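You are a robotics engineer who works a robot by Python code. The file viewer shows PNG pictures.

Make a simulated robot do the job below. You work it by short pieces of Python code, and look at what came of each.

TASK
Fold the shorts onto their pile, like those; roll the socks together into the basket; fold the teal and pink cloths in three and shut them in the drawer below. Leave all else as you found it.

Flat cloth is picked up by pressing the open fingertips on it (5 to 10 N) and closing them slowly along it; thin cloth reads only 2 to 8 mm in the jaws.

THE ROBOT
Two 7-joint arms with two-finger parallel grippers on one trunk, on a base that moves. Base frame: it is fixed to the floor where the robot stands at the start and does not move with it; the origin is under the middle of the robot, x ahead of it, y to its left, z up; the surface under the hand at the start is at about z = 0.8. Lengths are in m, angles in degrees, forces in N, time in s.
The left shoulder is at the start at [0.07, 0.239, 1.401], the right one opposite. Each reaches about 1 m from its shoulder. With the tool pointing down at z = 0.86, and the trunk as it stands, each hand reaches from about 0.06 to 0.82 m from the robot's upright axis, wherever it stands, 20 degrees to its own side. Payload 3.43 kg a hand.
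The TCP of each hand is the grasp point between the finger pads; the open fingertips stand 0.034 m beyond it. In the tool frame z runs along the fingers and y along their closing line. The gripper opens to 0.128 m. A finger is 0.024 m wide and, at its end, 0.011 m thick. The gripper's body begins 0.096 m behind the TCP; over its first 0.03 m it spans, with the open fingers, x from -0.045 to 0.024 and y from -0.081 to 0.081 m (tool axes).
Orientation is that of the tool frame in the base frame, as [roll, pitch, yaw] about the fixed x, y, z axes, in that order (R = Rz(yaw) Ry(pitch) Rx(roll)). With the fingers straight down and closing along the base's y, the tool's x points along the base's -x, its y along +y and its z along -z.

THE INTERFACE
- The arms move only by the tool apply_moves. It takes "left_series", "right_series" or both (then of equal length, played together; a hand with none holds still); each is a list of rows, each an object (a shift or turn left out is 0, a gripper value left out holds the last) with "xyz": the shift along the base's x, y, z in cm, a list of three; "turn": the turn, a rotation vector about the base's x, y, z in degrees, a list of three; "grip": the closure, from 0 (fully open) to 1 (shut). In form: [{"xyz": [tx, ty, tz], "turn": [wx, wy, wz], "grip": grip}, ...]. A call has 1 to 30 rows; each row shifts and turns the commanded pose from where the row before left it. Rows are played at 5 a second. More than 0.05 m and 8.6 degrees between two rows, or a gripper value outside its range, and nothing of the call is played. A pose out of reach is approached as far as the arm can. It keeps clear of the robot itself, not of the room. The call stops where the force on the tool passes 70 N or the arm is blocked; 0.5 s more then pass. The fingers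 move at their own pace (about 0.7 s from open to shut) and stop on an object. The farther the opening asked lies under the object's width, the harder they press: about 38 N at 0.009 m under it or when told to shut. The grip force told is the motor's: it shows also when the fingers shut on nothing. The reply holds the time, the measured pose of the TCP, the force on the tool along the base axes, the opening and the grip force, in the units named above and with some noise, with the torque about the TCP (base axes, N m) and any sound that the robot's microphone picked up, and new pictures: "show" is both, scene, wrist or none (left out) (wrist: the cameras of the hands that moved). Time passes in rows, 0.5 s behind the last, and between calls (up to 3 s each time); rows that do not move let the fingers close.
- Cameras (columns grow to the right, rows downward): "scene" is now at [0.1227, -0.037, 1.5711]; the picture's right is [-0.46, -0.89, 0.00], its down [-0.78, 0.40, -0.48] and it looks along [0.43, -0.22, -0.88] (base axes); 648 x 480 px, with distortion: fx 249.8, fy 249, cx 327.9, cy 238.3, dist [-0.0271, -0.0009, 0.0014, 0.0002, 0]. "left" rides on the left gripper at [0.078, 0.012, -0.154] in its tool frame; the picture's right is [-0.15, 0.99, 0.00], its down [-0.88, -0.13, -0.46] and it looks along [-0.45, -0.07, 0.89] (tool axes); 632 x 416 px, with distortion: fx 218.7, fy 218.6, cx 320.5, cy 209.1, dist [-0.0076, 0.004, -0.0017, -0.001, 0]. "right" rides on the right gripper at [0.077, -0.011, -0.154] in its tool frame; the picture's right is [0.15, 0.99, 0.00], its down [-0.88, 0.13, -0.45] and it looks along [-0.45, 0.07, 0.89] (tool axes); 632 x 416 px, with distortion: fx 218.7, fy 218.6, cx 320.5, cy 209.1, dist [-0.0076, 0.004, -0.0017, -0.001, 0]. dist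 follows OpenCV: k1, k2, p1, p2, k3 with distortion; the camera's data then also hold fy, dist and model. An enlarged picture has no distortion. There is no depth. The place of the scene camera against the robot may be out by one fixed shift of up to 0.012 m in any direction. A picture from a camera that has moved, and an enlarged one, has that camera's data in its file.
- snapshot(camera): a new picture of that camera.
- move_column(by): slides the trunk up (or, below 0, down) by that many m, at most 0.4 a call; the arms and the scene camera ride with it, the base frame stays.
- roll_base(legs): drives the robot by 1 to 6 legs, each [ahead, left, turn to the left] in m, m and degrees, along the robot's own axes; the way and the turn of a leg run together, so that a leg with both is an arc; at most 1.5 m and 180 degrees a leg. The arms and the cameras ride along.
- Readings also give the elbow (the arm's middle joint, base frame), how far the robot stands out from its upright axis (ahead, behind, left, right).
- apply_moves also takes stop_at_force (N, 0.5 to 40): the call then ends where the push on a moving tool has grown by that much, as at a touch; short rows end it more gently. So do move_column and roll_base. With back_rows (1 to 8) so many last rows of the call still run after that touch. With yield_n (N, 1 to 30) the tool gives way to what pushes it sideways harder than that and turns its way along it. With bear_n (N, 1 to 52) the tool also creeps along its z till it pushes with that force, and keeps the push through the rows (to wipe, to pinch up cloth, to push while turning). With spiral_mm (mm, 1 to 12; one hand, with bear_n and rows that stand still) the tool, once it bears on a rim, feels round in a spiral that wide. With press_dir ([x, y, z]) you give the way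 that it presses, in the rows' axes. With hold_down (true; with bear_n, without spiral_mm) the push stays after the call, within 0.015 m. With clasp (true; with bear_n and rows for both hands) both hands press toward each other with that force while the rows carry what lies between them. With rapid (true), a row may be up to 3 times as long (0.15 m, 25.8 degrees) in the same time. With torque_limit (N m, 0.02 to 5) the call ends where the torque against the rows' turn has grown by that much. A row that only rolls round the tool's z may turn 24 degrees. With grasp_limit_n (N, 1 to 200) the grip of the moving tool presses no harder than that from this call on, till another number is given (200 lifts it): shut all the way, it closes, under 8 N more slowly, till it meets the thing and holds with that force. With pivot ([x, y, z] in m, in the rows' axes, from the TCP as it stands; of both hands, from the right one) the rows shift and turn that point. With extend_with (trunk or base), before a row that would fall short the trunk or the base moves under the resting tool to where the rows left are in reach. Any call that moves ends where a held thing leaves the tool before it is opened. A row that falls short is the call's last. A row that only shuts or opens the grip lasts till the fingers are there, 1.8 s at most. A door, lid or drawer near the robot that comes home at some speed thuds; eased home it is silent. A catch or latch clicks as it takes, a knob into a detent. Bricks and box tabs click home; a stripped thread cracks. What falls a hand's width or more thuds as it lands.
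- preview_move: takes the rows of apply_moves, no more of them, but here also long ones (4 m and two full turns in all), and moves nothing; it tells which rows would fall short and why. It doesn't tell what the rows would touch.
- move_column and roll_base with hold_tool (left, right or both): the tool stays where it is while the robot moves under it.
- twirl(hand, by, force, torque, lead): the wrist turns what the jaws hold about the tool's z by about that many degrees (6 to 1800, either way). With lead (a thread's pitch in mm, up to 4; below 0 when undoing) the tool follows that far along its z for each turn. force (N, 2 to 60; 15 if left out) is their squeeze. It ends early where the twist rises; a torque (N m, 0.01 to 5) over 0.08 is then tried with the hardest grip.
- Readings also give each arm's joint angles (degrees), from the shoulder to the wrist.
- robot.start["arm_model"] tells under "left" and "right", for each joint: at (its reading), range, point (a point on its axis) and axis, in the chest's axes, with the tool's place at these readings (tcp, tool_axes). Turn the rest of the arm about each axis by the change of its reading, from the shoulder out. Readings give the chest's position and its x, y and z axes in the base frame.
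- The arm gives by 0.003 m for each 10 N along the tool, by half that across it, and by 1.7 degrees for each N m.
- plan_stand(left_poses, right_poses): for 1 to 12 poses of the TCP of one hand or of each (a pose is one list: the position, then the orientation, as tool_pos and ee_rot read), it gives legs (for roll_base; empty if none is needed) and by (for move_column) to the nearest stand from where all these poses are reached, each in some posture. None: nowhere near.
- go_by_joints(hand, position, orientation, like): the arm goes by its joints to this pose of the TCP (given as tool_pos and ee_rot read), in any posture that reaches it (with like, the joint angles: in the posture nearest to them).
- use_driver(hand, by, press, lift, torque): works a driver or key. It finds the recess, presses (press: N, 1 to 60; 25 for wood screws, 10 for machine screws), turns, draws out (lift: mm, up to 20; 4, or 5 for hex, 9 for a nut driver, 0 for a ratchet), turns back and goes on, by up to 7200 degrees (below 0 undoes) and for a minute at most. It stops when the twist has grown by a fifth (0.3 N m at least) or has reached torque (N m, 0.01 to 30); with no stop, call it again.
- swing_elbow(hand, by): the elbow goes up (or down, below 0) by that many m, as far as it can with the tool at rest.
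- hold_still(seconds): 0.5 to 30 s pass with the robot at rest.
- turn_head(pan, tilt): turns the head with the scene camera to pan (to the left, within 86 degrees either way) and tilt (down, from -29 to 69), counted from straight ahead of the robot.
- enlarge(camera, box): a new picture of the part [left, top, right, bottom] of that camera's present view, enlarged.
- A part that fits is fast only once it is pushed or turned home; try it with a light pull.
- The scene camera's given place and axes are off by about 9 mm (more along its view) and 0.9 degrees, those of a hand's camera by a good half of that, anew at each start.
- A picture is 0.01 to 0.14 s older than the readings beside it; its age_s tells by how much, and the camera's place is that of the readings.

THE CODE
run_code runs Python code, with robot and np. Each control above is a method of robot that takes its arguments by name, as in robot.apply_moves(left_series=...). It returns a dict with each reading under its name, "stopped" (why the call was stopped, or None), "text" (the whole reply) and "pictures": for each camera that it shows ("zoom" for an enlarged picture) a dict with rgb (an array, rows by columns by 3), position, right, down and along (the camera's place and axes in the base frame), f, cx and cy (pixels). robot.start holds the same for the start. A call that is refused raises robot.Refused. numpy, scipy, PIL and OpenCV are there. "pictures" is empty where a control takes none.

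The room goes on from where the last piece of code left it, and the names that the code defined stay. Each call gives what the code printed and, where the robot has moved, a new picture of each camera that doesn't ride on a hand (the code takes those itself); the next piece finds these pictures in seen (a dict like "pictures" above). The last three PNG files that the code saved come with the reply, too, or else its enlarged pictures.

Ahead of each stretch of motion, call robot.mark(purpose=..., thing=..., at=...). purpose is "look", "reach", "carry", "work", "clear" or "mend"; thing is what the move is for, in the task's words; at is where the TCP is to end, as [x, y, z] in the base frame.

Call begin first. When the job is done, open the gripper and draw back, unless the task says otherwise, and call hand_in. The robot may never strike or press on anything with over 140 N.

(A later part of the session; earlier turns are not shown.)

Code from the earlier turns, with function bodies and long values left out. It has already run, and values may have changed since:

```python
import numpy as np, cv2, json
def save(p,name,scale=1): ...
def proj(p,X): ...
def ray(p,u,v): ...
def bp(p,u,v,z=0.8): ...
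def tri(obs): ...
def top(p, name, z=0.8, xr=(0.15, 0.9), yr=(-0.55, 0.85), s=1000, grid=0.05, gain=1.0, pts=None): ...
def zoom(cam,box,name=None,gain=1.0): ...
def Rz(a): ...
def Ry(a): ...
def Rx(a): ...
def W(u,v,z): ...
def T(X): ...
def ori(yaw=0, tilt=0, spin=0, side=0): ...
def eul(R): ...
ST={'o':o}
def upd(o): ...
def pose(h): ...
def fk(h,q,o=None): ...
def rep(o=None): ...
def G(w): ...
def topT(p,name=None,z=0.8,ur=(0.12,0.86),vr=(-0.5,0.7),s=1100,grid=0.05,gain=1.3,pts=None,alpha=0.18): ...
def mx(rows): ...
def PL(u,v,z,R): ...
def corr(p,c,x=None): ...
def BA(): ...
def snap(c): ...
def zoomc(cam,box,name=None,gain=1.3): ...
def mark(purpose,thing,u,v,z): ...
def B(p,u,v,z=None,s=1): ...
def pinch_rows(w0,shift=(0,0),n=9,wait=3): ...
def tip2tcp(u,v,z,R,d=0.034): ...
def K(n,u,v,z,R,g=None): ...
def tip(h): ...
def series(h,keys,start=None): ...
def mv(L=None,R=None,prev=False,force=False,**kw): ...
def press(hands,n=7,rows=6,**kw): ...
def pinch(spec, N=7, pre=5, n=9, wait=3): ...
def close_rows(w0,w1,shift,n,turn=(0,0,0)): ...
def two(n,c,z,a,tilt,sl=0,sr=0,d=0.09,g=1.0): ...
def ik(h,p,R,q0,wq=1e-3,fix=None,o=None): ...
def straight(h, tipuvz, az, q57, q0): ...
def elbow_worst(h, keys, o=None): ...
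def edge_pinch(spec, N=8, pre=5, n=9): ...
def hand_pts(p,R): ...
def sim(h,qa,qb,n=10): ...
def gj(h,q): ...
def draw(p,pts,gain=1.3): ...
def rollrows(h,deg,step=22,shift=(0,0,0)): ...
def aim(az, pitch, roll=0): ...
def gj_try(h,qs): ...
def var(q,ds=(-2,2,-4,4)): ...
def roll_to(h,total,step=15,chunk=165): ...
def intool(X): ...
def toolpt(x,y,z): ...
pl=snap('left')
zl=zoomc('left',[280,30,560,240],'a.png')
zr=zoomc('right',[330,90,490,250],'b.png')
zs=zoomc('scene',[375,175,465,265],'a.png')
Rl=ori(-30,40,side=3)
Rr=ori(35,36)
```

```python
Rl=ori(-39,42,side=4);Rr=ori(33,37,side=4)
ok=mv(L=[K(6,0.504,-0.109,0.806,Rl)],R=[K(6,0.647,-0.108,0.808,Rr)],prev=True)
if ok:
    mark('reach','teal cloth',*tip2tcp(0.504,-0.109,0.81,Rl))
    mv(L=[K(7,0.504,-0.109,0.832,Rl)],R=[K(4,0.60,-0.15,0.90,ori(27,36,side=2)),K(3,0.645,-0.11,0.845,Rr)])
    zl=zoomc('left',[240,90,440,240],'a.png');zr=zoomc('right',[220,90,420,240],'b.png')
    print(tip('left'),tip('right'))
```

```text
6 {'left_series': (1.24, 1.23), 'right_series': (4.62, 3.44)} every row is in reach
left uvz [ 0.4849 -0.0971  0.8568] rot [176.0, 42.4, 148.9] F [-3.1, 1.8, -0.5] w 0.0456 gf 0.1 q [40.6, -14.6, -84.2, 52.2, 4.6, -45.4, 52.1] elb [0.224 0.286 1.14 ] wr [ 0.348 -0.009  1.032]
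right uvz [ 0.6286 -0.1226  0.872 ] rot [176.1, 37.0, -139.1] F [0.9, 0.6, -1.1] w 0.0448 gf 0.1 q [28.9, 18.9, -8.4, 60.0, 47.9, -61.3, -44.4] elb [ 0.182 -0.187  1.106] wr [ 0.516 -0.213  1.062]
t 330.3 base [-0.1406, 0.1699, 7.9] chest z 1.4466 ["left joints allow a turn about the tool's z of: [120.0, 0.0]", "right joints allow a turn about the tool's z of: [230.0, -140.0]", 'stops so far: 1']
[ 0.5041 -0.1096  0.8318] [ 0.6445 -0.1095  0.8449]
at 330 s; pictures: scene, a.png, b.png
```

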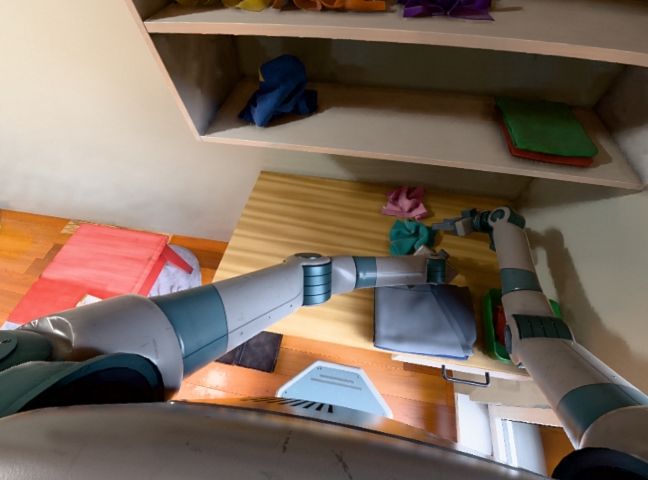

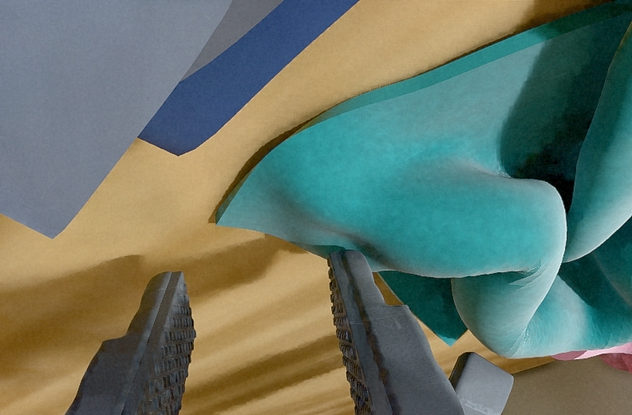

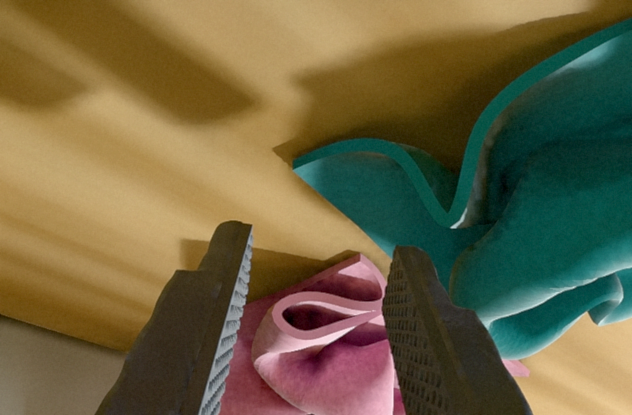

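```python
def lands(h,z=0.803,d=(0,0),w=None):
    p,R=pose(h);w=w or ST['o'][h+'_width'];out=[]
    for s in (-1,1):
        for x in (0.010,):
            q=T(p+R@np.array([x,s*w/2,0.034]));out.append((q[0]+d[0],q[1]+d[1],z))
    return out
save(draw(zl,lands('left')),'a.png');save(draw(zr,lands('right')),'b.png')
print(np.round(lands('left'),3),np.round(lands('right'),3))
for z in (0.803,0.808,0.813): print(z,B(zl,216,222,z),B(zr,293,166,z),B(zs,415,290,z))
```

```text
[[ 0.485 -0.123  0.803]
 [ 0.512 -0.087  0.803]] [[ 0.651 -0.132  0.803]
 [ 0.625 -0.096  0.803]]
0.803 [ 0.4912 -0.1151  0.803 ] [ 0.6483 -0.118   0.803 ] [ 0.6485 -0.1229  0.803 ]
0.808 [ 0.4851 -0.1096  0.808 ] [ 0.6437 -0.1215  0.808 ] [ 0.6447 -0.121   0.808 ]
0.813 [ 0.479  -0.1041  0.813 ] [ 0.6391 -0.1251  0.813 ] [ 0.6409 -0.119   0.813 ]
at 330 s; pictures: a.png, b.png
```

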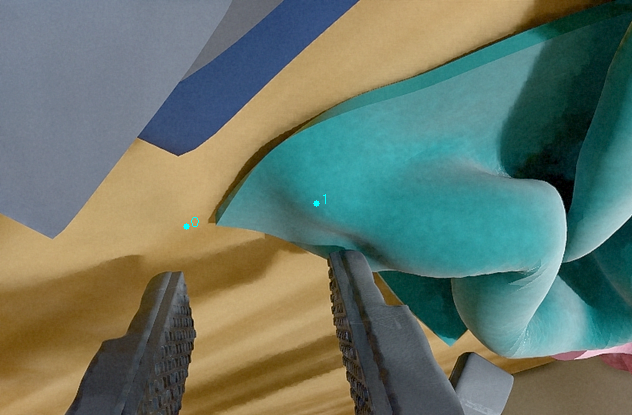

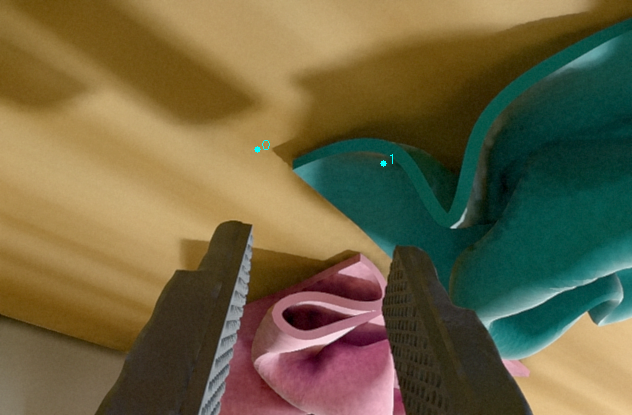

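```python
mv(L=[K(4,0.503,-0.110,0.811,Rl)],R=[K(4,0.650,-0.106,0.811,Rr)])
al=np.radians(52);ar=np.radians(124)
edge_pinch({'left':(0.046,(0.018*np.cos(al),0.018*np.sin(al)),(0,0,0)),'right':(0.045,(0.018*np.cos(ar),0.018*np.sin(ar)),(0,0,0))},N=7,pre=4,n=8)
zl=zoomc('left',[240,90,440,240],'a.png');zr=zoomc('right',[220,90,420,240],'b.png');print(tip('left'),tip('right'))
```

```text
left uvz [ 0.4841 -0.0974  0.8368] rot [175.8, 41.8, 148.8] F [-3.3, 1.3, 2.0] w 0.0456 gf 0.1 q [46.1, -16.5, -98.6, 46.8, 11.1, -41.2, 63.2] elb [0.242 0.273 1.164] wr [ 0.35  -0.01   1.014]
right uvz [ 0.6338 -0.1187  0.839 ] rot [175.8, 37.0, -139.2] F [0.7, 1.0, -0.7] w 0.0448 gf 0.1 q [30.9, 17.1, -8.5, 51.2, 49.5, -56.7, -50.0] elb [ 0.195 -0.174  1.11 ] wr [ 0.522 -0.21   1.029]
t 332.9 base [-0.1406, 0.1699, 7.9] chest z 1.446 ["left joints allow a turn about the tool's z of: [60.0, -10.0]", "right joints allow a turn about the tool's z of: [280.0, -130.0]", 'stops so far: 1']
left uvz [ 0.493  -0.0854  0.8353] rot [175.7, 42.1, 148.5] F [-4.8, 0.3, 7.0] w 0.0034 gf 37.7 q [46.3, -15.2, -98.1, 47.0, 11.3, -39.9, 62.3] elb [0.245 0.282 1.163] wr [0.357 0.002 1.012]
right uvz [ 0.6248 -0.1058  0.8364] rot [176.2, 37.7, -139.1] F [2.8, -0.9, 6.8] w 0.0025 gf 38.0 q [28.7, 16.5, -8.7, 54.5, 48.4, -55.9, -48.1] elb [ 0.181 -0.17   1.1  ] wr [ 0.51  -0.196  1.025]
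t 336.1 base [-0.1406, 0.1699, 7.9] chest z 1.446 ["left joints allow a turn about the tool's z of: [80.0, -30.0]", "right joints allow a turn about the tool's z of: [290.0, -130.0]", 'stops so far: 1']
[ 0.5122 -0.0978  0.8101] [ 0.641  -0.0926  0.8096]
at 336 s; pictures: scene, a.png, b.png
```

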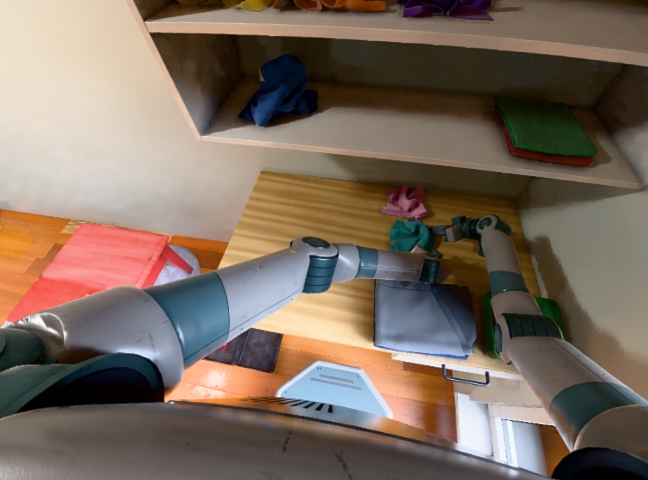

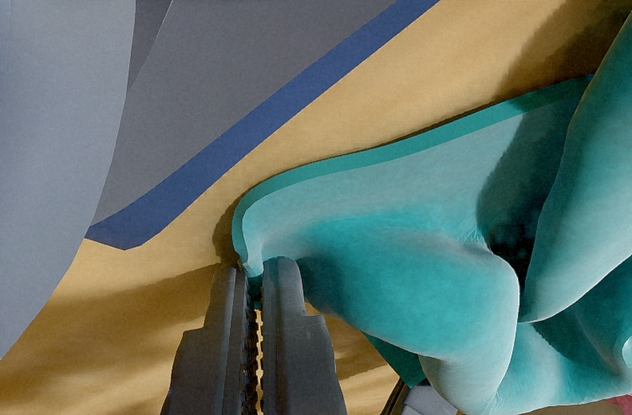

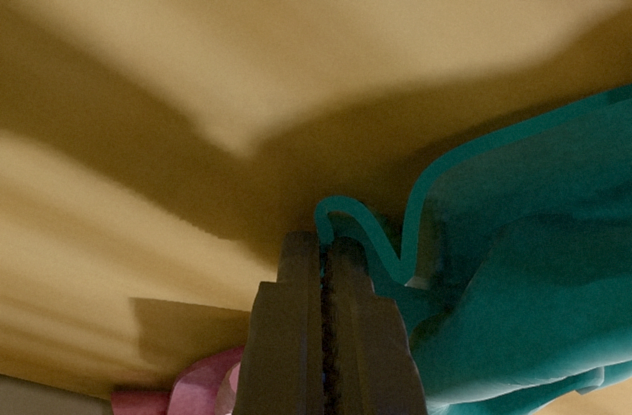

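```python
am=robot.start['arm_model']
print([j['range'] for j in am['left']['joints']] if 'joints' in am['left'] else am['left'])
Lk=[K(5,0.515,0.0,0.93,ori(-40,42,spin=-12)),K(5,0.505,0.135,1.04,ori(-38,44,spin=-32)),K(5,0.495,0.27,1.12,ori(-33,48,spin=-52)),K(5,0.49,0.40,1.12,ori(-28,50,spin=-68))]
Rk=[K(5,0.595,-0.10,0.90,ori(25,38,spin=-15)),K(5,0.52,-0.065,1.02,ori(18,42,spin=-42)),K(5,0.495,0.06,1.12,ori(14,46,spin=-70)),K(5,0.49,0.19,1.12,ori(12,48,spin=-92))]
print(elbow_worst('right',Rk))
mv(L=Lk,R=Rk,prev=True)
```

```text
{'at': [48.16, 16.63, -72.55, 96.99, 50.71, -96.75, 71.83], 'range': [[-66.0, 170.0], [-23.0, 147.0], [-147.0, 147.0], [2.0, 144.0], [-164.0, 164.0], [-115.0, 115.0], [-172.0, 172.0]], 'point': [[0.0663, 0.1645, 0.0004], [0.0663, 0.2406, 0.0003], [0.1582, 0.2773, -0.0816], [0.386, 0.3331, -0.2714], [0.4445, 0.2373, -0.2789], [0.5162, 0.0217, -0.2513], [0.5163, 0.0216, -0.3063]], 'axis': [[0.0, -1.0, 0.0008], [0.6651, 0.0006, 0.7467], [-0.7155, -0.2857, 0.6375], [-0.5704, -0.288, -0.7692], [-0.3132, 0.942, -0.1204], [-0.9489, -0.3157, -0.0014], [-0.0023, 0.0024, 1.0]], 'slides': [False, False, False, False, False, False, False], 'tcp': [0.5167, 0.0211, -0.4873], 'tool_axes': [[-1.0, -0.004, -0.0023], [-0.004, 1.0, -0.0024], [0.0023, -0.0024, -1.0]]}
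[(0.6, [0.21, -0.35, 1.27], [0.44, -0.17, 1.11]), (0.46, [0.18, -0.4, 1.32], [0.35, -0.12, 1.22]), (0.38, [0.27, -0.32, 1.32], [0.31, 0.01, 1.31]), (0.42, [0.33, -0.19, 1.29], [0.29, 0.15, 1.3])]
20 {'left_series': (3.63, 3.74), 'right_series': (3.76, 6.58)} every row is in reach
at 336 s; pictures: scene
```

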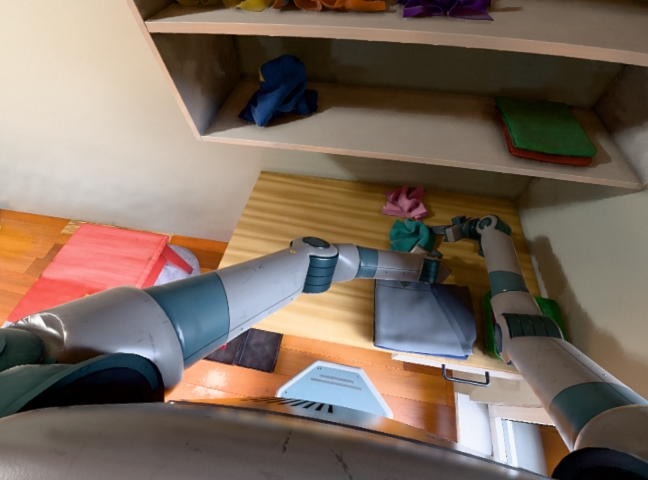

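```python
Lk=[K(5,0.517,0.005,0.93,ori(-40,42,spin=-12)),K(5,0.51,0.145,1.04,ori(-38,44,spin=-32)),K(5,0.50,0.28,1.12,ori(-33,48,spin=-52)),K(5,0.495,0.405,1.12,ori(-28,50,spin=-68))]
Rk=[K(5,0.595,-0.092,0.90,ori(23,38,spin=-13)),K(5,0.525,-0.05,1.02,ori(13,42,spin=-37)),K(5,0.50,0.07,1.12,ori(11,46,spin=-67)),K(5,0.495,0.195,1.12,ori(12,48,spin=-92))]
mark('carry','teal cloth',*Lk[-1][1])
mv(L=Lk,R=Rk)
ps=snap('scene');pl=snap('left');pr=snap('right')
zs=zoomc('scene',[150,110,430,330],'a.png');save(pl,'b.png',1.4);save(pr,'c.png',1.4);print(tip('left'),tip('right'))
```

```text
left uvz [0.4744 0.4192 1.1379] rot [132.2, 16.7, 84.7] F [-4.4, 2.3, -1.1] w 0.0034 gf 38.1 q [90.4, 60.4, -120.1, 129.4, 15.3, -41.9, 11.5] elb [0.192 0.789 1.431] wr [0.311 0.505 1.291]
right uvz [0.4691 0.1917 1.1379] rot [131.6, -1.9, 109.0] F [0.2, 1.1, -1.2] w 0.0025 gf 37.0 q [16.7, -7.0, -31.5, 124.5, -12.4, -95.8, 106.5] elb [0.104 0.02  1.05 ] wr [0.294 0.154 1.296]
t 342.2 base [-0.1406, 0.1699, 7.9] chest z 1.4466 ["left joints allow a turn about the tool's z of: [210.0, -270.0]", "right joints allow a turn about the tool's z of: [0.0, -360.0]", 'stops so far: 1']
[0.4974 0.407  1.116 ] [0.4939 0.1974 1.1153]
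at 343 s; pictures: scene, a.png, b.png, c.png
```

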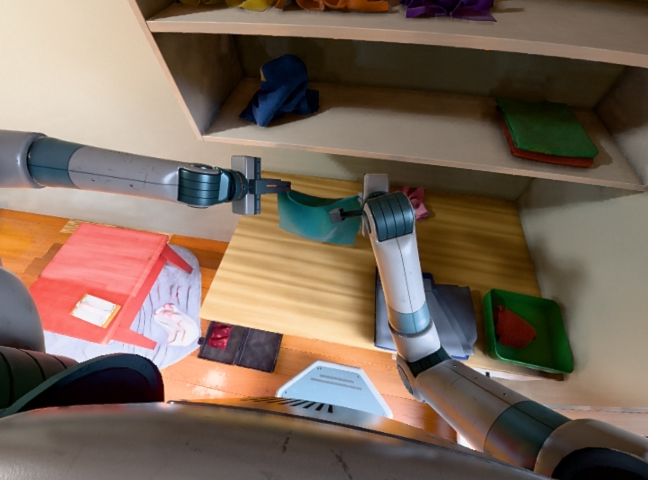

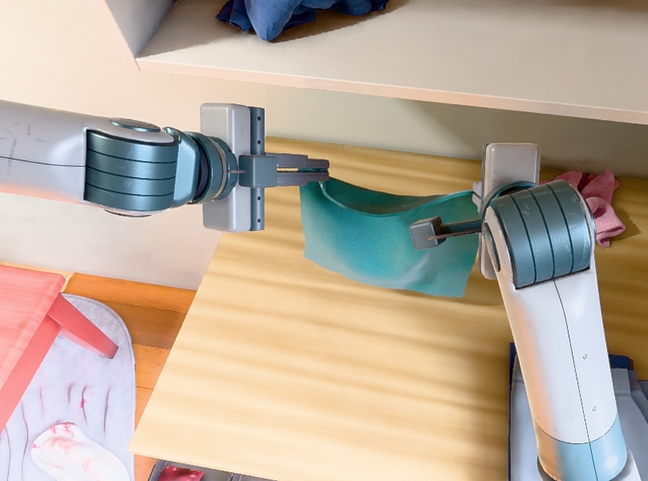

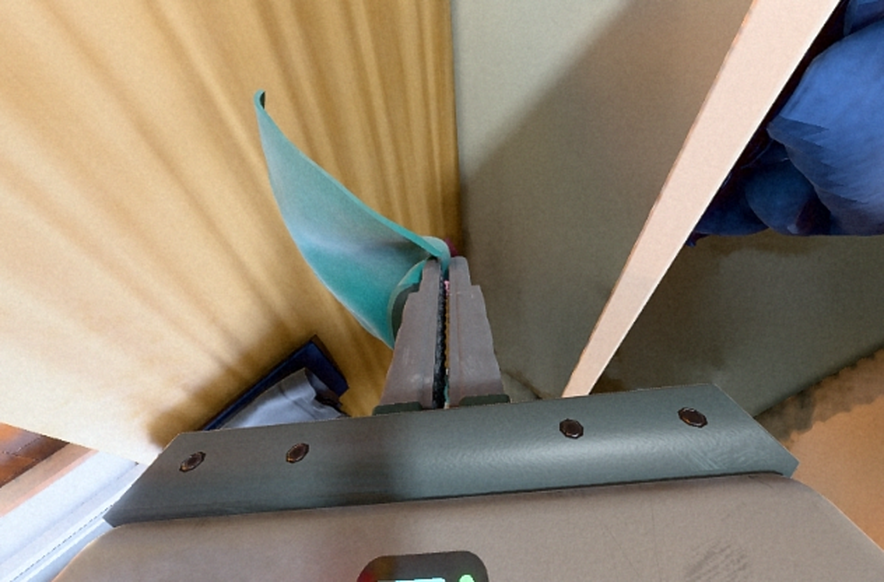

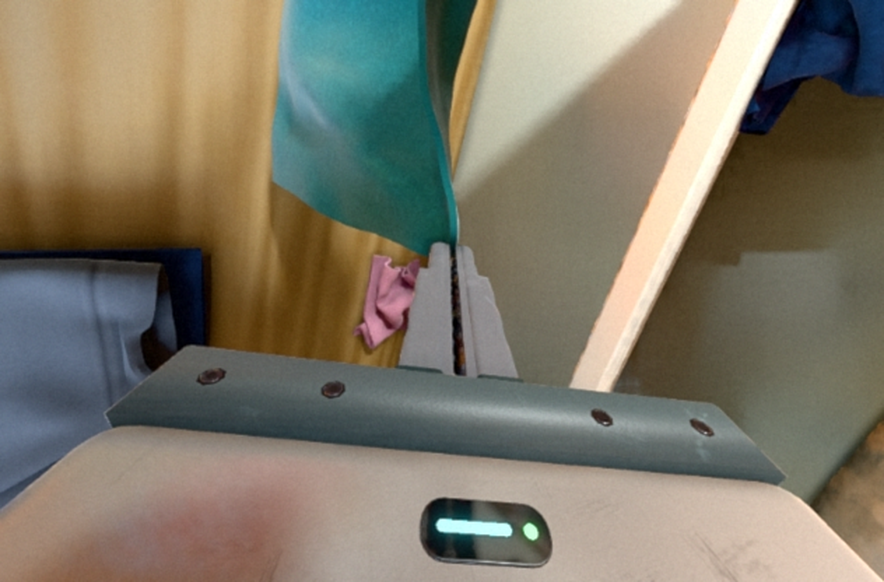

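```python
zl=zoomc('left',[160,40,370,260],'b.png');zr=zoomc('right',[150,0,400,200],'c.png');zs2=zoomc('scene',[265,170,375,255],'a.png')
BL,e=tri([(zs,305,256),(pl,260/1.4,93/1.4)]);print(T(BL),e)
BR,e=tri([(zs,463,297),(pr,273/1.4,181/1.4)]);print(T(BR),e)
print(np.linalg.norm(BL-BR),np.linalg.norm(T(BL)-tip('left')),np.linalg.norm(T(BR)-tip('right')))
```

```text
[0.5156061  0.47839043 0.87201112] [array([ 0.9, -1.4]), array([-2.6, -0.7])]
[0.50838751 0.20204725 0.81707284] [array([-1.2,  0.3]), array([0.5, 1.3])]
0.2818437028042009 0.25486982893177385 0.2986150099330227
at 344 s; pictures: b.png, c.png, a.png
```

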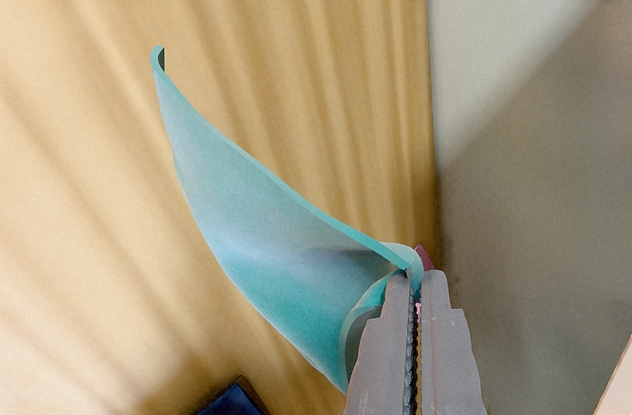

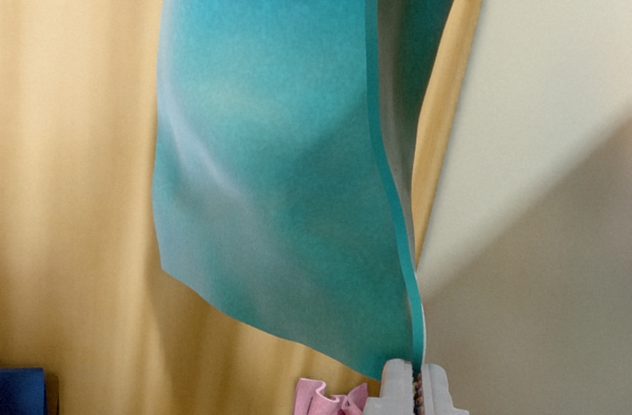

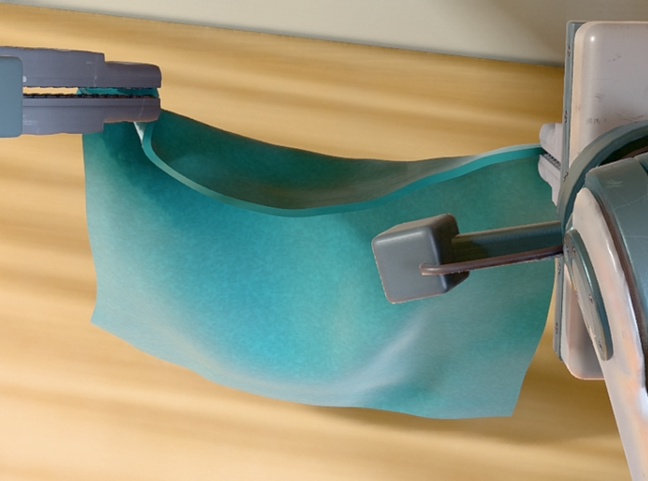

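```python
L1=[K(7,0.455,0.44,1.125,ori(-72,70,spin=-14))]
R1=[K(7,0.455,0.19,1.115,ori(0,32,spin=-86))]
L2=[K(4,0.37,0.44,1.05,ori(-76,66,spin=-10)),K(8,0.20,0.44,0.895,ori(-80,58,spin=-6)),K(3,0.15,0.44,0.875,ori(-80,56,spin=-6))]
R2=[K(4,0.37,0.19,1.04,ori(0,25,spin=-88)),K(8,0.20,0.19,0.885,ori(0,12,spin=-88)),K(3,0.15,0.19,0.865,ori(0,10,spin=-88))]
L3=[K(3,0.19,0.44,0.895,ori(-76,56)),K(4,0.275,0.44,0.82,ori(-62,50))]
R3=[K(3,0.19,0.19,0.885,ori(0,0,spin=-90)),K(4,0.275,0.19,0.82,ori(0,-8,spin=-92))]
mv(L=L1+L2+L3,R=R1+R2+R3,prev=True)
```

```text
29 {'left_series': (3.43, 7.44), 'right_series': (3.4, 3.4)} every row is in reach
at 344 s; pictures: scene
```

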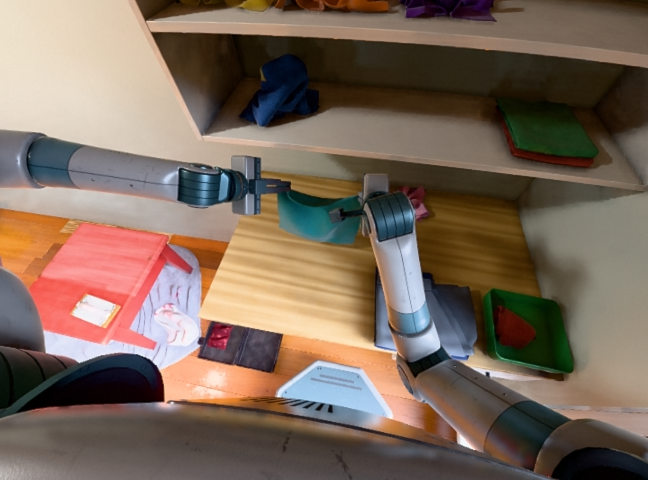

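```python
L1=[K(8,0.455,0.445,1.125,ori(-72,70,spin=-14))]
R1=[K(8,0.455,0.195,1.118,ori(0,32,spin=-86))]
mark('work','teal cloth',*tip2tcp(0.15,0.445,0.875,ori(-80,56)))
mv(L=L1,R=R1)
ps=snap('scene');pl=snap('left');pr=snap('right')
zs=zoomc('scene',[240,170,390,280],'a.png');save(pl,'b.png',1.4);save(pr,'c.png',1.4);print(tip('left'),tip('right'))
```

```text
left uvz [0.4448 0.4754 1.1375] rot [146.4, 65.7, 79.6] F [-4.7, 1.5, -0.5] w 0.0034 gf 38.1 q [99.6, 64.3, -142.4, 101.3, 22.5, 37.5, 28.8] elb [0.162 0.808 1.454] wr [0.374 0.687 1.22 ]
right uvz [0.4372 0.1951 1.1473] rot [148.0, 2.1, 101.4] F [-0.2, 1.2, -0.7] w 0.0025 gf 37.3 q [54.6, 12.6, -68.5, 121.2, 28.3, -115.1, 165.6] elb [ 0.31  -0.113  1.211] wr [0.308 0.196 1.348]
t 347.3 base [-0.1406, 0.17, 7.9] chest z 1.4468 ["left joints allow a turn about the tool's z of: [270.0, -140.0]", "right joints allow a turn about the tool's z of: [0.0, -360.0]", 'stops so far: 1']
[0.4545 0.445  1.1258] [0.4552 0.1951 1.1185]
at 348 s; pictures: scene, a.png, b.png, c.png
```

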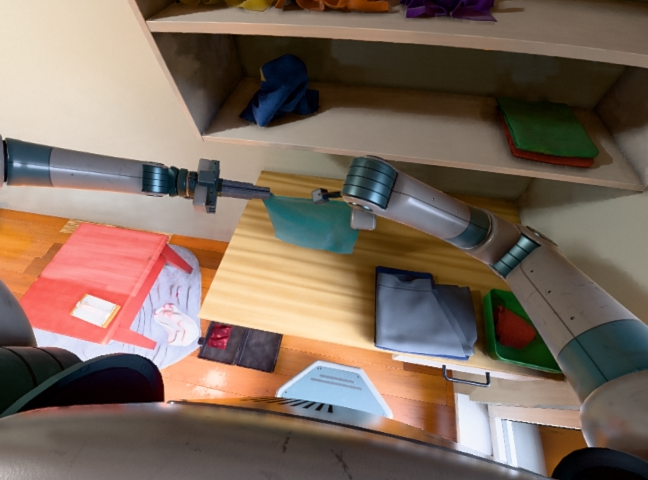

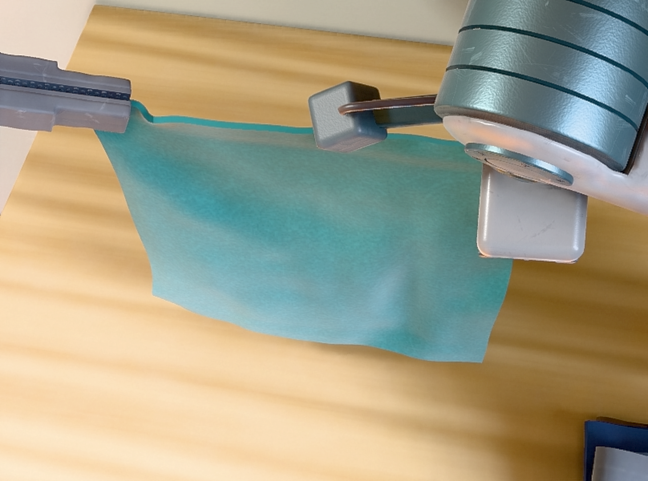

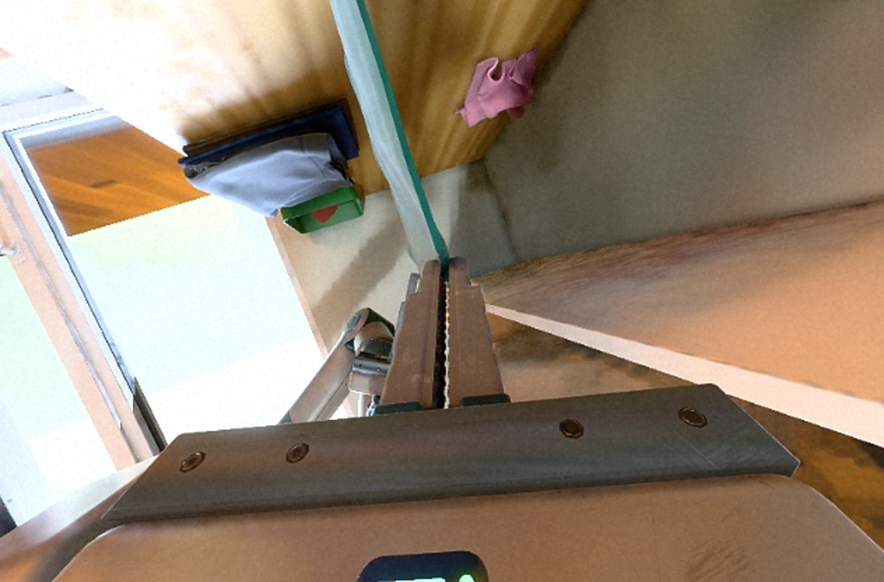

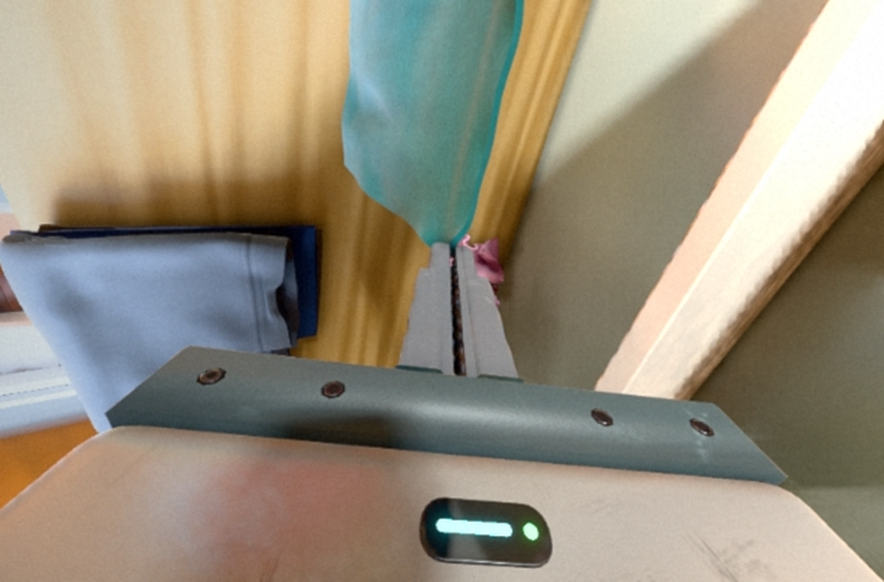

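```python
BR,e=tri([(zs,483,361),(pr,346/1.4,165/1.4)]);print(T(BR),e, B(zs,153,293,z=0.83),B(zs,153,293,z=0.82))
L2=[K(5,0.37,0.446,1.055,ori(-76,66,spin=-10)),K(9,0.21,0.447,0.905,ori(-80,58,spin=-6)),K(3,0.17,0.447,0.885,ori(-80,56,spin=-6))]
R2=[K(5,0.37,0.195,1.048,ori(0,28,spin=-88)),K(9,0.21,0.195,0.897,ori(0,14,spin=-88)),K(3,0.17,0.195,0.877,ori(0,12,spin=-88))]
mv(L=L2,R=R2)
ps=snap('scene');pl=snap('left');pr=snap('right')
topT(ps,'a.png',z=0.804,ur=(0.10,0.60),vr=(0.05,0.65),s=1400);save(pl,'b.png',1.4);save(pr,'c.png',1.4);print(tip('left'),tip('right'))
```

```text
[0.47641538 0.20380484 0.81747296] [array([-1.1,  0.5]), array([0.2, 0.5])] [0.4894 0.4983 0.83  ] [0.4953 0.5019 0.82  ]
17 {'left_series': (2.63, 1.18), 'right_series': (2.61, 1.56)} right hand would fall short: row 4, 6 (row 4: joint 6, 7 at its end (1 is at the shoulder); short by 0.009 m and 1.0 degrees; another posture of the arm reaches the last pose; with extend_with the robot looks for a place from which the rows are in reach)
Traceback (most recent call last):
  File "code109", line 4, in <module>
    mv(L=L2,R=R2)
    ~~^^^^^^^^^^^
  File "code29", line 37, in mv
    if not force: raise RuntimeError('falls short')
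                  ^^^^^^^^^^^^^^^^^^^^^^^^^^^^^^^^^
RuntimeError: falls short
at 349 s; pictures: scene
```

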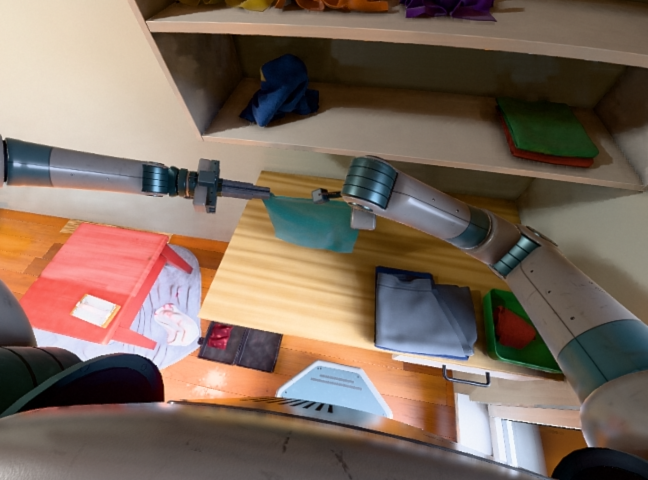

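```python
for sp,tl in ((-80,30),(-75,32),(-70,34)):
    R2=[K(5,0.37,0.195,1.048,ori(0,tl,spin=sp)),K(9,0.21,0.195,0.897,ori(0,tl-14,spin=sp)),K(3,0.17,0.195,0.877,ori(0,tl-17,spin=sp))]
    if mv(L=L2,R=R2,prev=True):
        mv(L=L2,R=R2);break
ps=snap('scene');pl=snap('left');pr=snap('right')
topT(ps,'a.png',z=0.804,ur=(0.10,0.60),vr=(0.05,0.65),s=1400);save(pl,'b.png',1.4);save(pr,'c.png',1.4);print(tip('left'),tip('right'))
```

```text
17 {'left_series': (2.63, 1.18), 'right_series': (2.61, 1.56)} every row is in reach
left uvz [0.1652 0.475  0.9043] rot [171.4, 55.7, 97.7] F [-3.3, 0.5, 0.5] w 0.0034 gf 37.7 q [45.9, 72.3, -118.6, 108.5, 13.4, 21.1, 7.2] elb [0.056 0.83  1.325] wr [0.128 0.669 1.036]
right uvz [0.1616 0.1959 0.9108] rot [167.5, 2.4, 107.7] F [-0.6, 1.2, 0.5] w 0.0025 gf 36.9 q [6.9, 11.9, -69.5, 124.6, -1.6, -111.5, 149.3] elb [ 0.017 -0.108  1.027] wr [0.107 0.197 1.142]
t 352.6 base [-0.1406, 0.1699, 7.9] chest z 1.447 ["left joints allow a turn about the tool's z of: [250.0, -190.0]", "right joints allow a turn about the tool's z of: [60.0, -360.0]", 'stops so far: 1']
[0.1701 0.4472 0.8854] [0.169  0.1957 0.8776]
at 353 s; pictures: scene, a.png, b.png, c.png
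```

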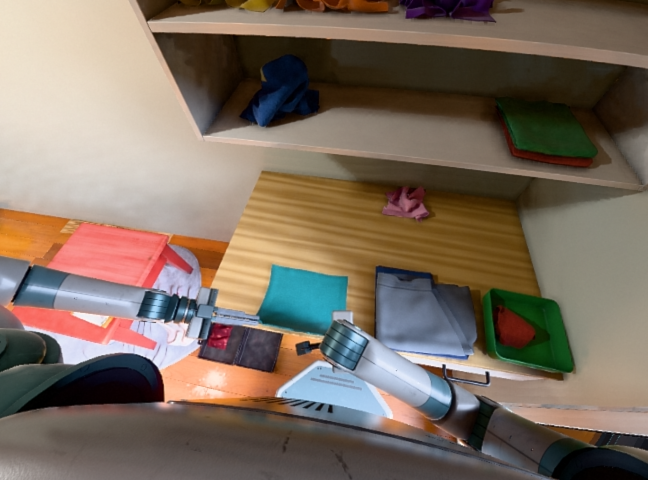

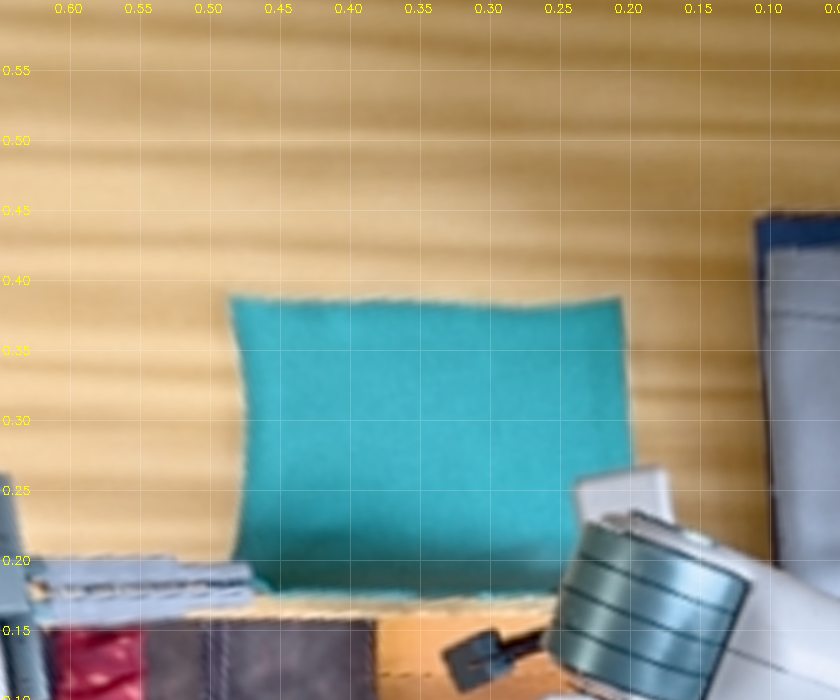

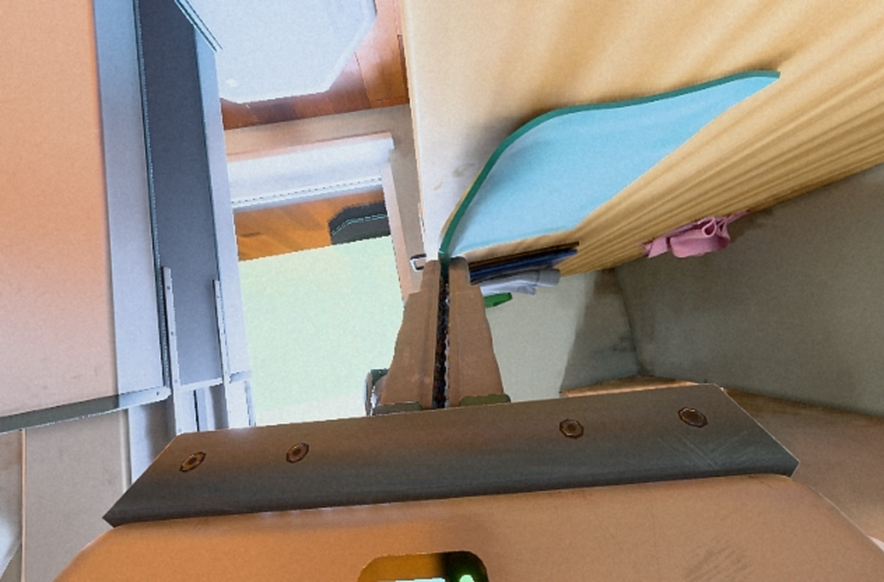

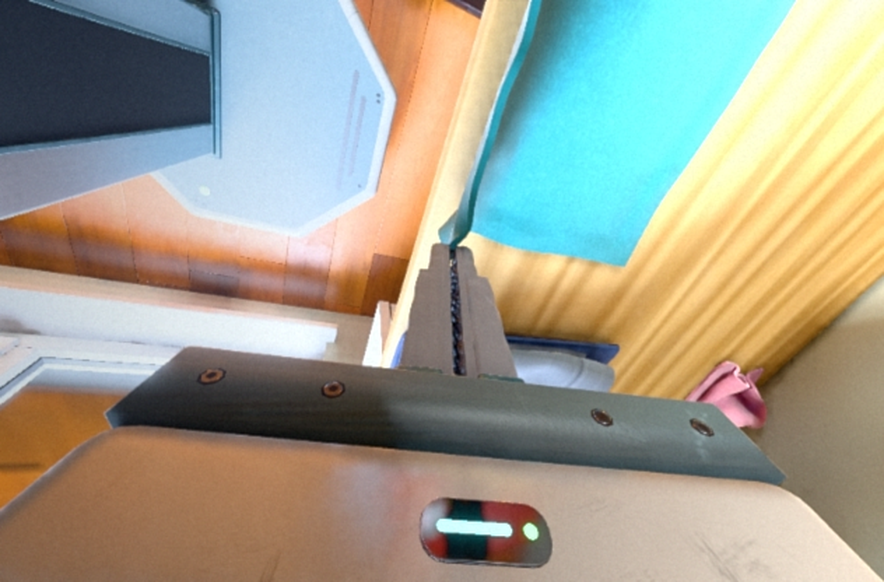

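```python
L3=[K(3,0.21,0.449,0.880,ori(-76,55,spin=-3)),K(6,0.266,0.451,0.824,ori(-66,50))]
for tl,sp in ((-6,-85),(0,-82),(5,-80)):
    R3=[K(3,0.21,0.198,0.876,ori(0,(13+tl)/2+2,spin=-81)),K(6,0.268,0.20,0.821,ori(0,tl,spin=sp))]
    if mv(L=L3,R=R3,prev=True):
        mark('work','teal cloth',*L3[-1][1]);mv(L=L3,R=R3);break
ps=snap('scene');pl=snap('left');pr=snap('right')
zs=zoomc('scene',[220,240,380,360]);zl=zoomc('left',[220,60,520,260],'b.png');zr=zoomc('right',[200,10,500,230],'c.png')
topT(zs,'a.png',z=0.806,ur=(0.14,0.44),vr=(0.14,0.54),s=2000,grid=0.02);print(tip('left'),tip('right'))
```

```text
9 {'left_series': (1.49, 2.18), 'right_series': (1.73, 2.43)} every row is in reach
left uvz [0.255  0.4749 0.845 ] rot [-179.7, 50.1, 122.0] F [-3.1, 0.5, 0.2] w 0.0034 gf 38.4 q [36.6, 65.2, -103.6, 100.4, 28.2, 10.9, 9.7] elb [0.073 0.806 1.273] wr [0.18  0.642 0.998]
right uvz [0.2717 0.1998 0.8547] rot [-174.2, -0.7, 102.6] F [-0.3, 1.6, 1.2] w 0.0025 gf 36.8 q [15.8, 5.8, -52.0, 99.1, 21.4, -107.0, 141.0] elb [ 0.091 -0.067  1.04 ] wr [0.293 0.2   1.091]
t 354.8 base [-0.1406, 0.1699, 7.9] chest z 1.4466 ["left joints allow a turn about the tool's z of: [270.0, -200.0]", "right joints allow a turn about the tool's z of: [50.0, -360.0]", 'stops so far: 1']
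[0.2655 0.451  0.8232] [0.2683 0.2    0.8209]
at 355 s; pictures: scene, b.png, c.png, a.png
```

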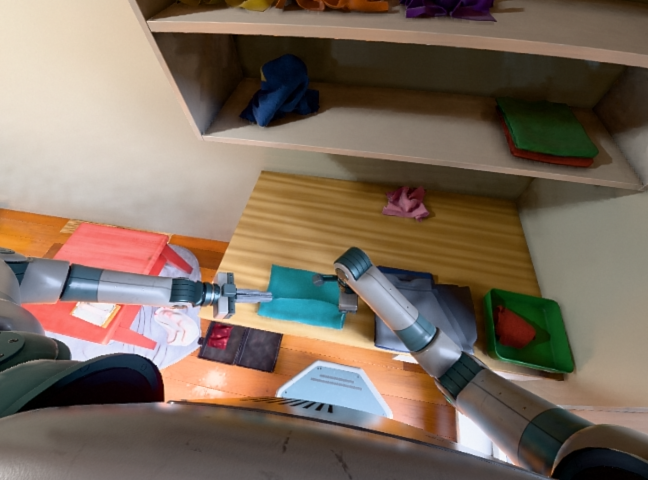

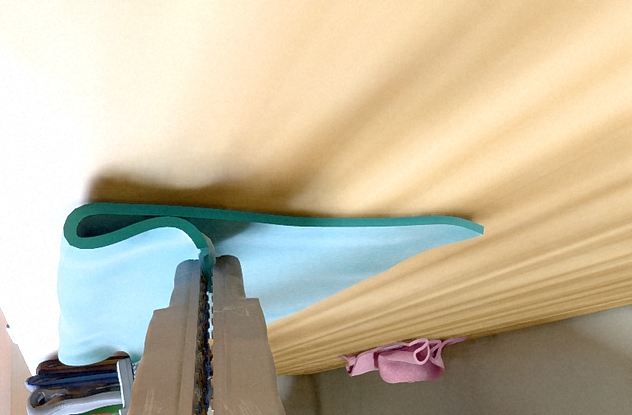

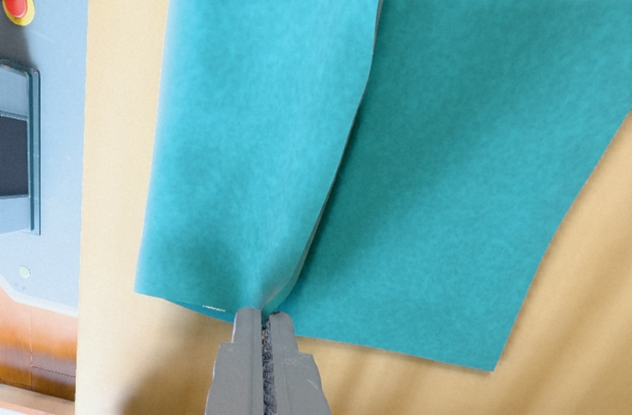

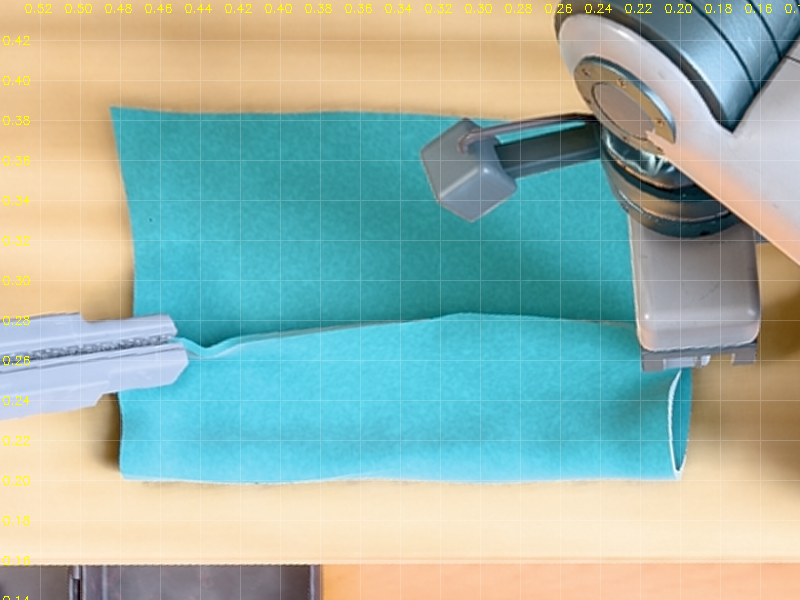

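```python
Rl2=ori(0,-4,spin=-90,side=-25);Rr2=ori(0,-4,spin=-90,side=8)
g=G(0.04)
L4=[K(3,0.274,0.452,0.826,ori(-66,50),(G(0.0),g)),K(3,0.295,0.456,0.868,ori(-72,44),g),K(5,0.374,0.452,0.838,Rl2,g)]
R4=[K(3,0.277,0.20,0.824,ori(0,-6,spin=-85),(G(0.0),g)),K(3,0.297,0.202,0.865,ori(0,-5,spin=-86,side=3),g),K(5,0.374,0.232,0.838,Rr2,g)]
mark('reach','teal cloth',*tip2tcp(0.374,0.452,0.81,Rl2))
mv(L=L4,R=R4)
zs=zoomc('scene',[220,240,380,360]);zl=zoomc('left',[140,60,460,270]);zr=zoomc('right',[140,30,480,255])
save(draw(zl,lands('left'),1),'b.png');save(draw(zr,lands('right'),1),'c.png')
topT(zs,'a.png',z=0.806,ur=(0.14,0.44),vr=(0.14,0.54),s=2000,grid=0.02);print(tip('left'),tip('right'))
```

```text
left uvz [0.3772 0.4665 0.8692] rot [-175.8, 24.8, 99.7] F [-0.8, 0.9, 1.4] w 0.0403 gf 0.0 q [83.9, 40.2, -147.8, 92.5, -43.9, 16.0, 97.4] elb [0.29  0.693 1.381] wr [0.389 0.567 1.084]
right uvz [0.3768 0.2266 0.8715] rot [-175.9, -7.8, 97.5] F [-0.3, 0.1, 0.0] w 0.0403 gf 0.1 q [23.7, 1.6, -44.7, 87.0, 26.3, -99.6, 137.7] elb [ 0.15  -0.039  1.063] wr [0.39  0.195 1.106]
t 358.4 base [-0.1406, 0.1699, 7.9] chest z 1.4461 ["left joints allow a turn about the tool's z of: [290.0, -70.0]", "right joints allow a turn about the tool's z of: [40.0, -350.0]", 'stops so far: 1']
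[0.3752 0.4522 0.8384] [0.3744 0.2312 0.8379]
at 358 s; pictures: scene, b.png, c.png, a.png
```

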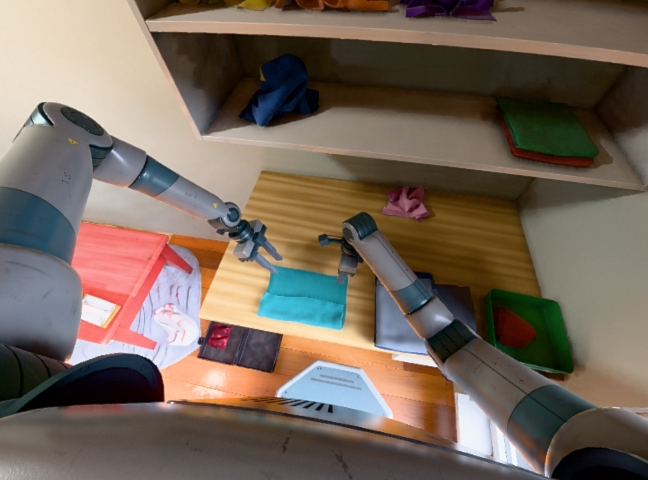

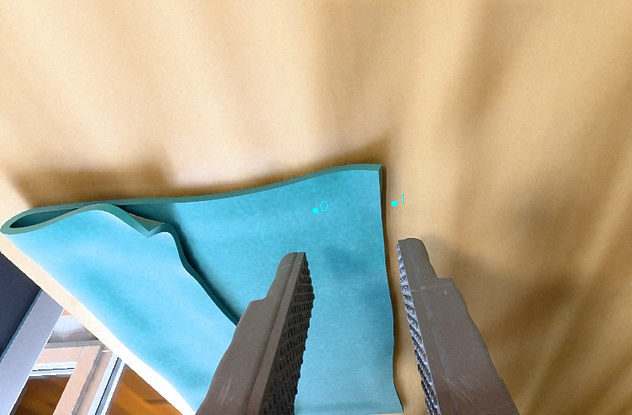

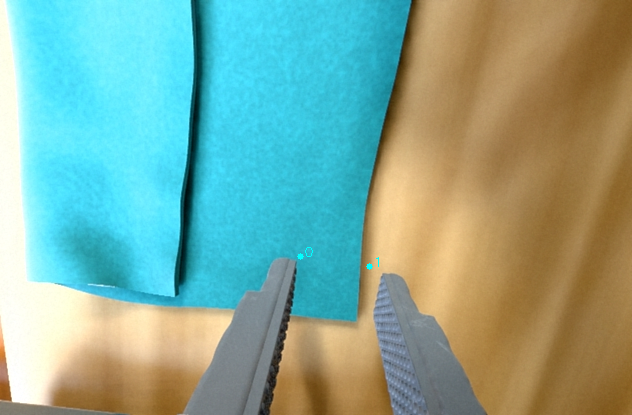

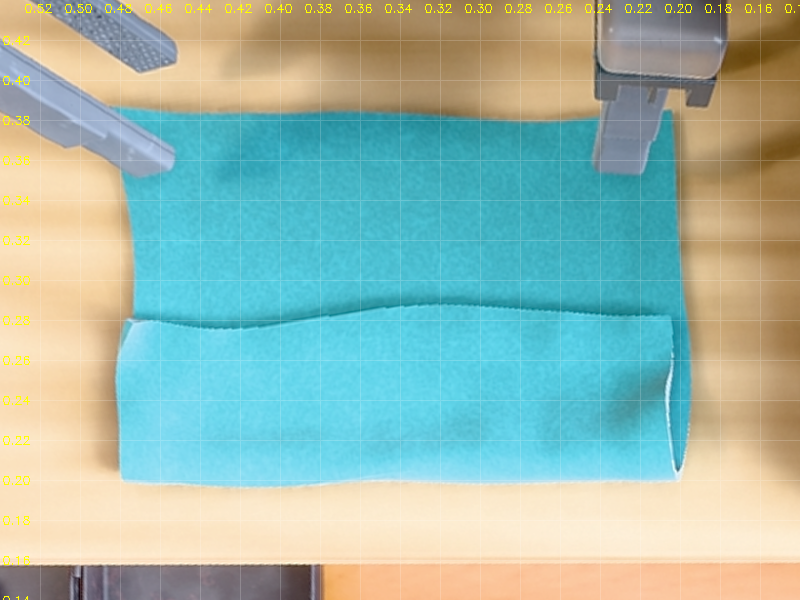

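```python
mv(L=[K(3,0.379,0.448,0.811,Rl2)],R=[K(3,0.379,0.232,0.808,Rr2)])
edge_pinch({'left':(0.040,(-0.016,0),(0,0,0)),'right':(0.040,(-0.016,0),(0,0,0))},N=7,pre=4,n=7)
zl=zoomc('left',[140,60,460,270],'b.png',1);zr=zoomc('right',[140,30,480,255],'c.png',1);print(tip('left'),tip('right'))
```

```text
left uvz [0.3805 0.4626 0.8417] rot [-175.7, 24.8, 99.7] F [-0.8, 0.1, 0.9] w 0.0403 gf 0.0 q [77.6, 40.8, -141.0, 88.0, -50.8, 18.7, 101.2] elb [0.281 0.694 1.347] wr [0.392 0.563 1.056]
right uvz [0.3817 0.227  0.8411] rot [-175.9, -7.8, 97.5] F [-0.2, 0.4, 1.0] w 0.0403 gf 0.1 q [23.5, 1.1, -44.9, 81.7, 25.5, -94.9, 135.6] elb [ 0.148 -0.035  1.062] wr [0.396 0.196 1.076]
t 359.5 base [-0.1406, 0.1699, 7.9] chest z 1.4458 ["left joints allow a turn about the tool's z of: [290.0, -80.0]", "right joints allow a turn about the tool's z of: [40.0, -340.0]", 'stops so far: 1']
left uvz [0.366  0.4619 0.8384] rot [-175.7, 24.9, 99.9] F [0.9, -0.2, 7.1] w 0.0042 gf 38.3 q [77.8, 40.9, -142.7, 90.0, -51.4, 16.2, 102.1] elb [0.28  0.695 1.348] wr [0.377 0.562 1.053]
right uvz [0.367  0.2271 0.8378] rot [-176.2, -8.2, 97.5] F [2.6, 1.4, 6.3] w 0.0039 gf 37.9 q [21.6, 1.5, -45.1, 84.0, 24.7, -94.8, 136.1] elb [ 0.135 -0.038  1.056] wr [0.38  0.195 1.073]
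t 362.5 base [-0.1406, 0.1699, 7.9] chest z 1.4458 ["left joints allow a turn about the tool's z of: [290.0, -80.0]", "right joints allow a turn about the tool's z of: [50.0, -350.0]", 'stops so far: 1']
[0.3639 0.4475 0.8076] [0.3648 0.232  0.8042]
at 363 s; pictures: scene, b.png, c.png
```

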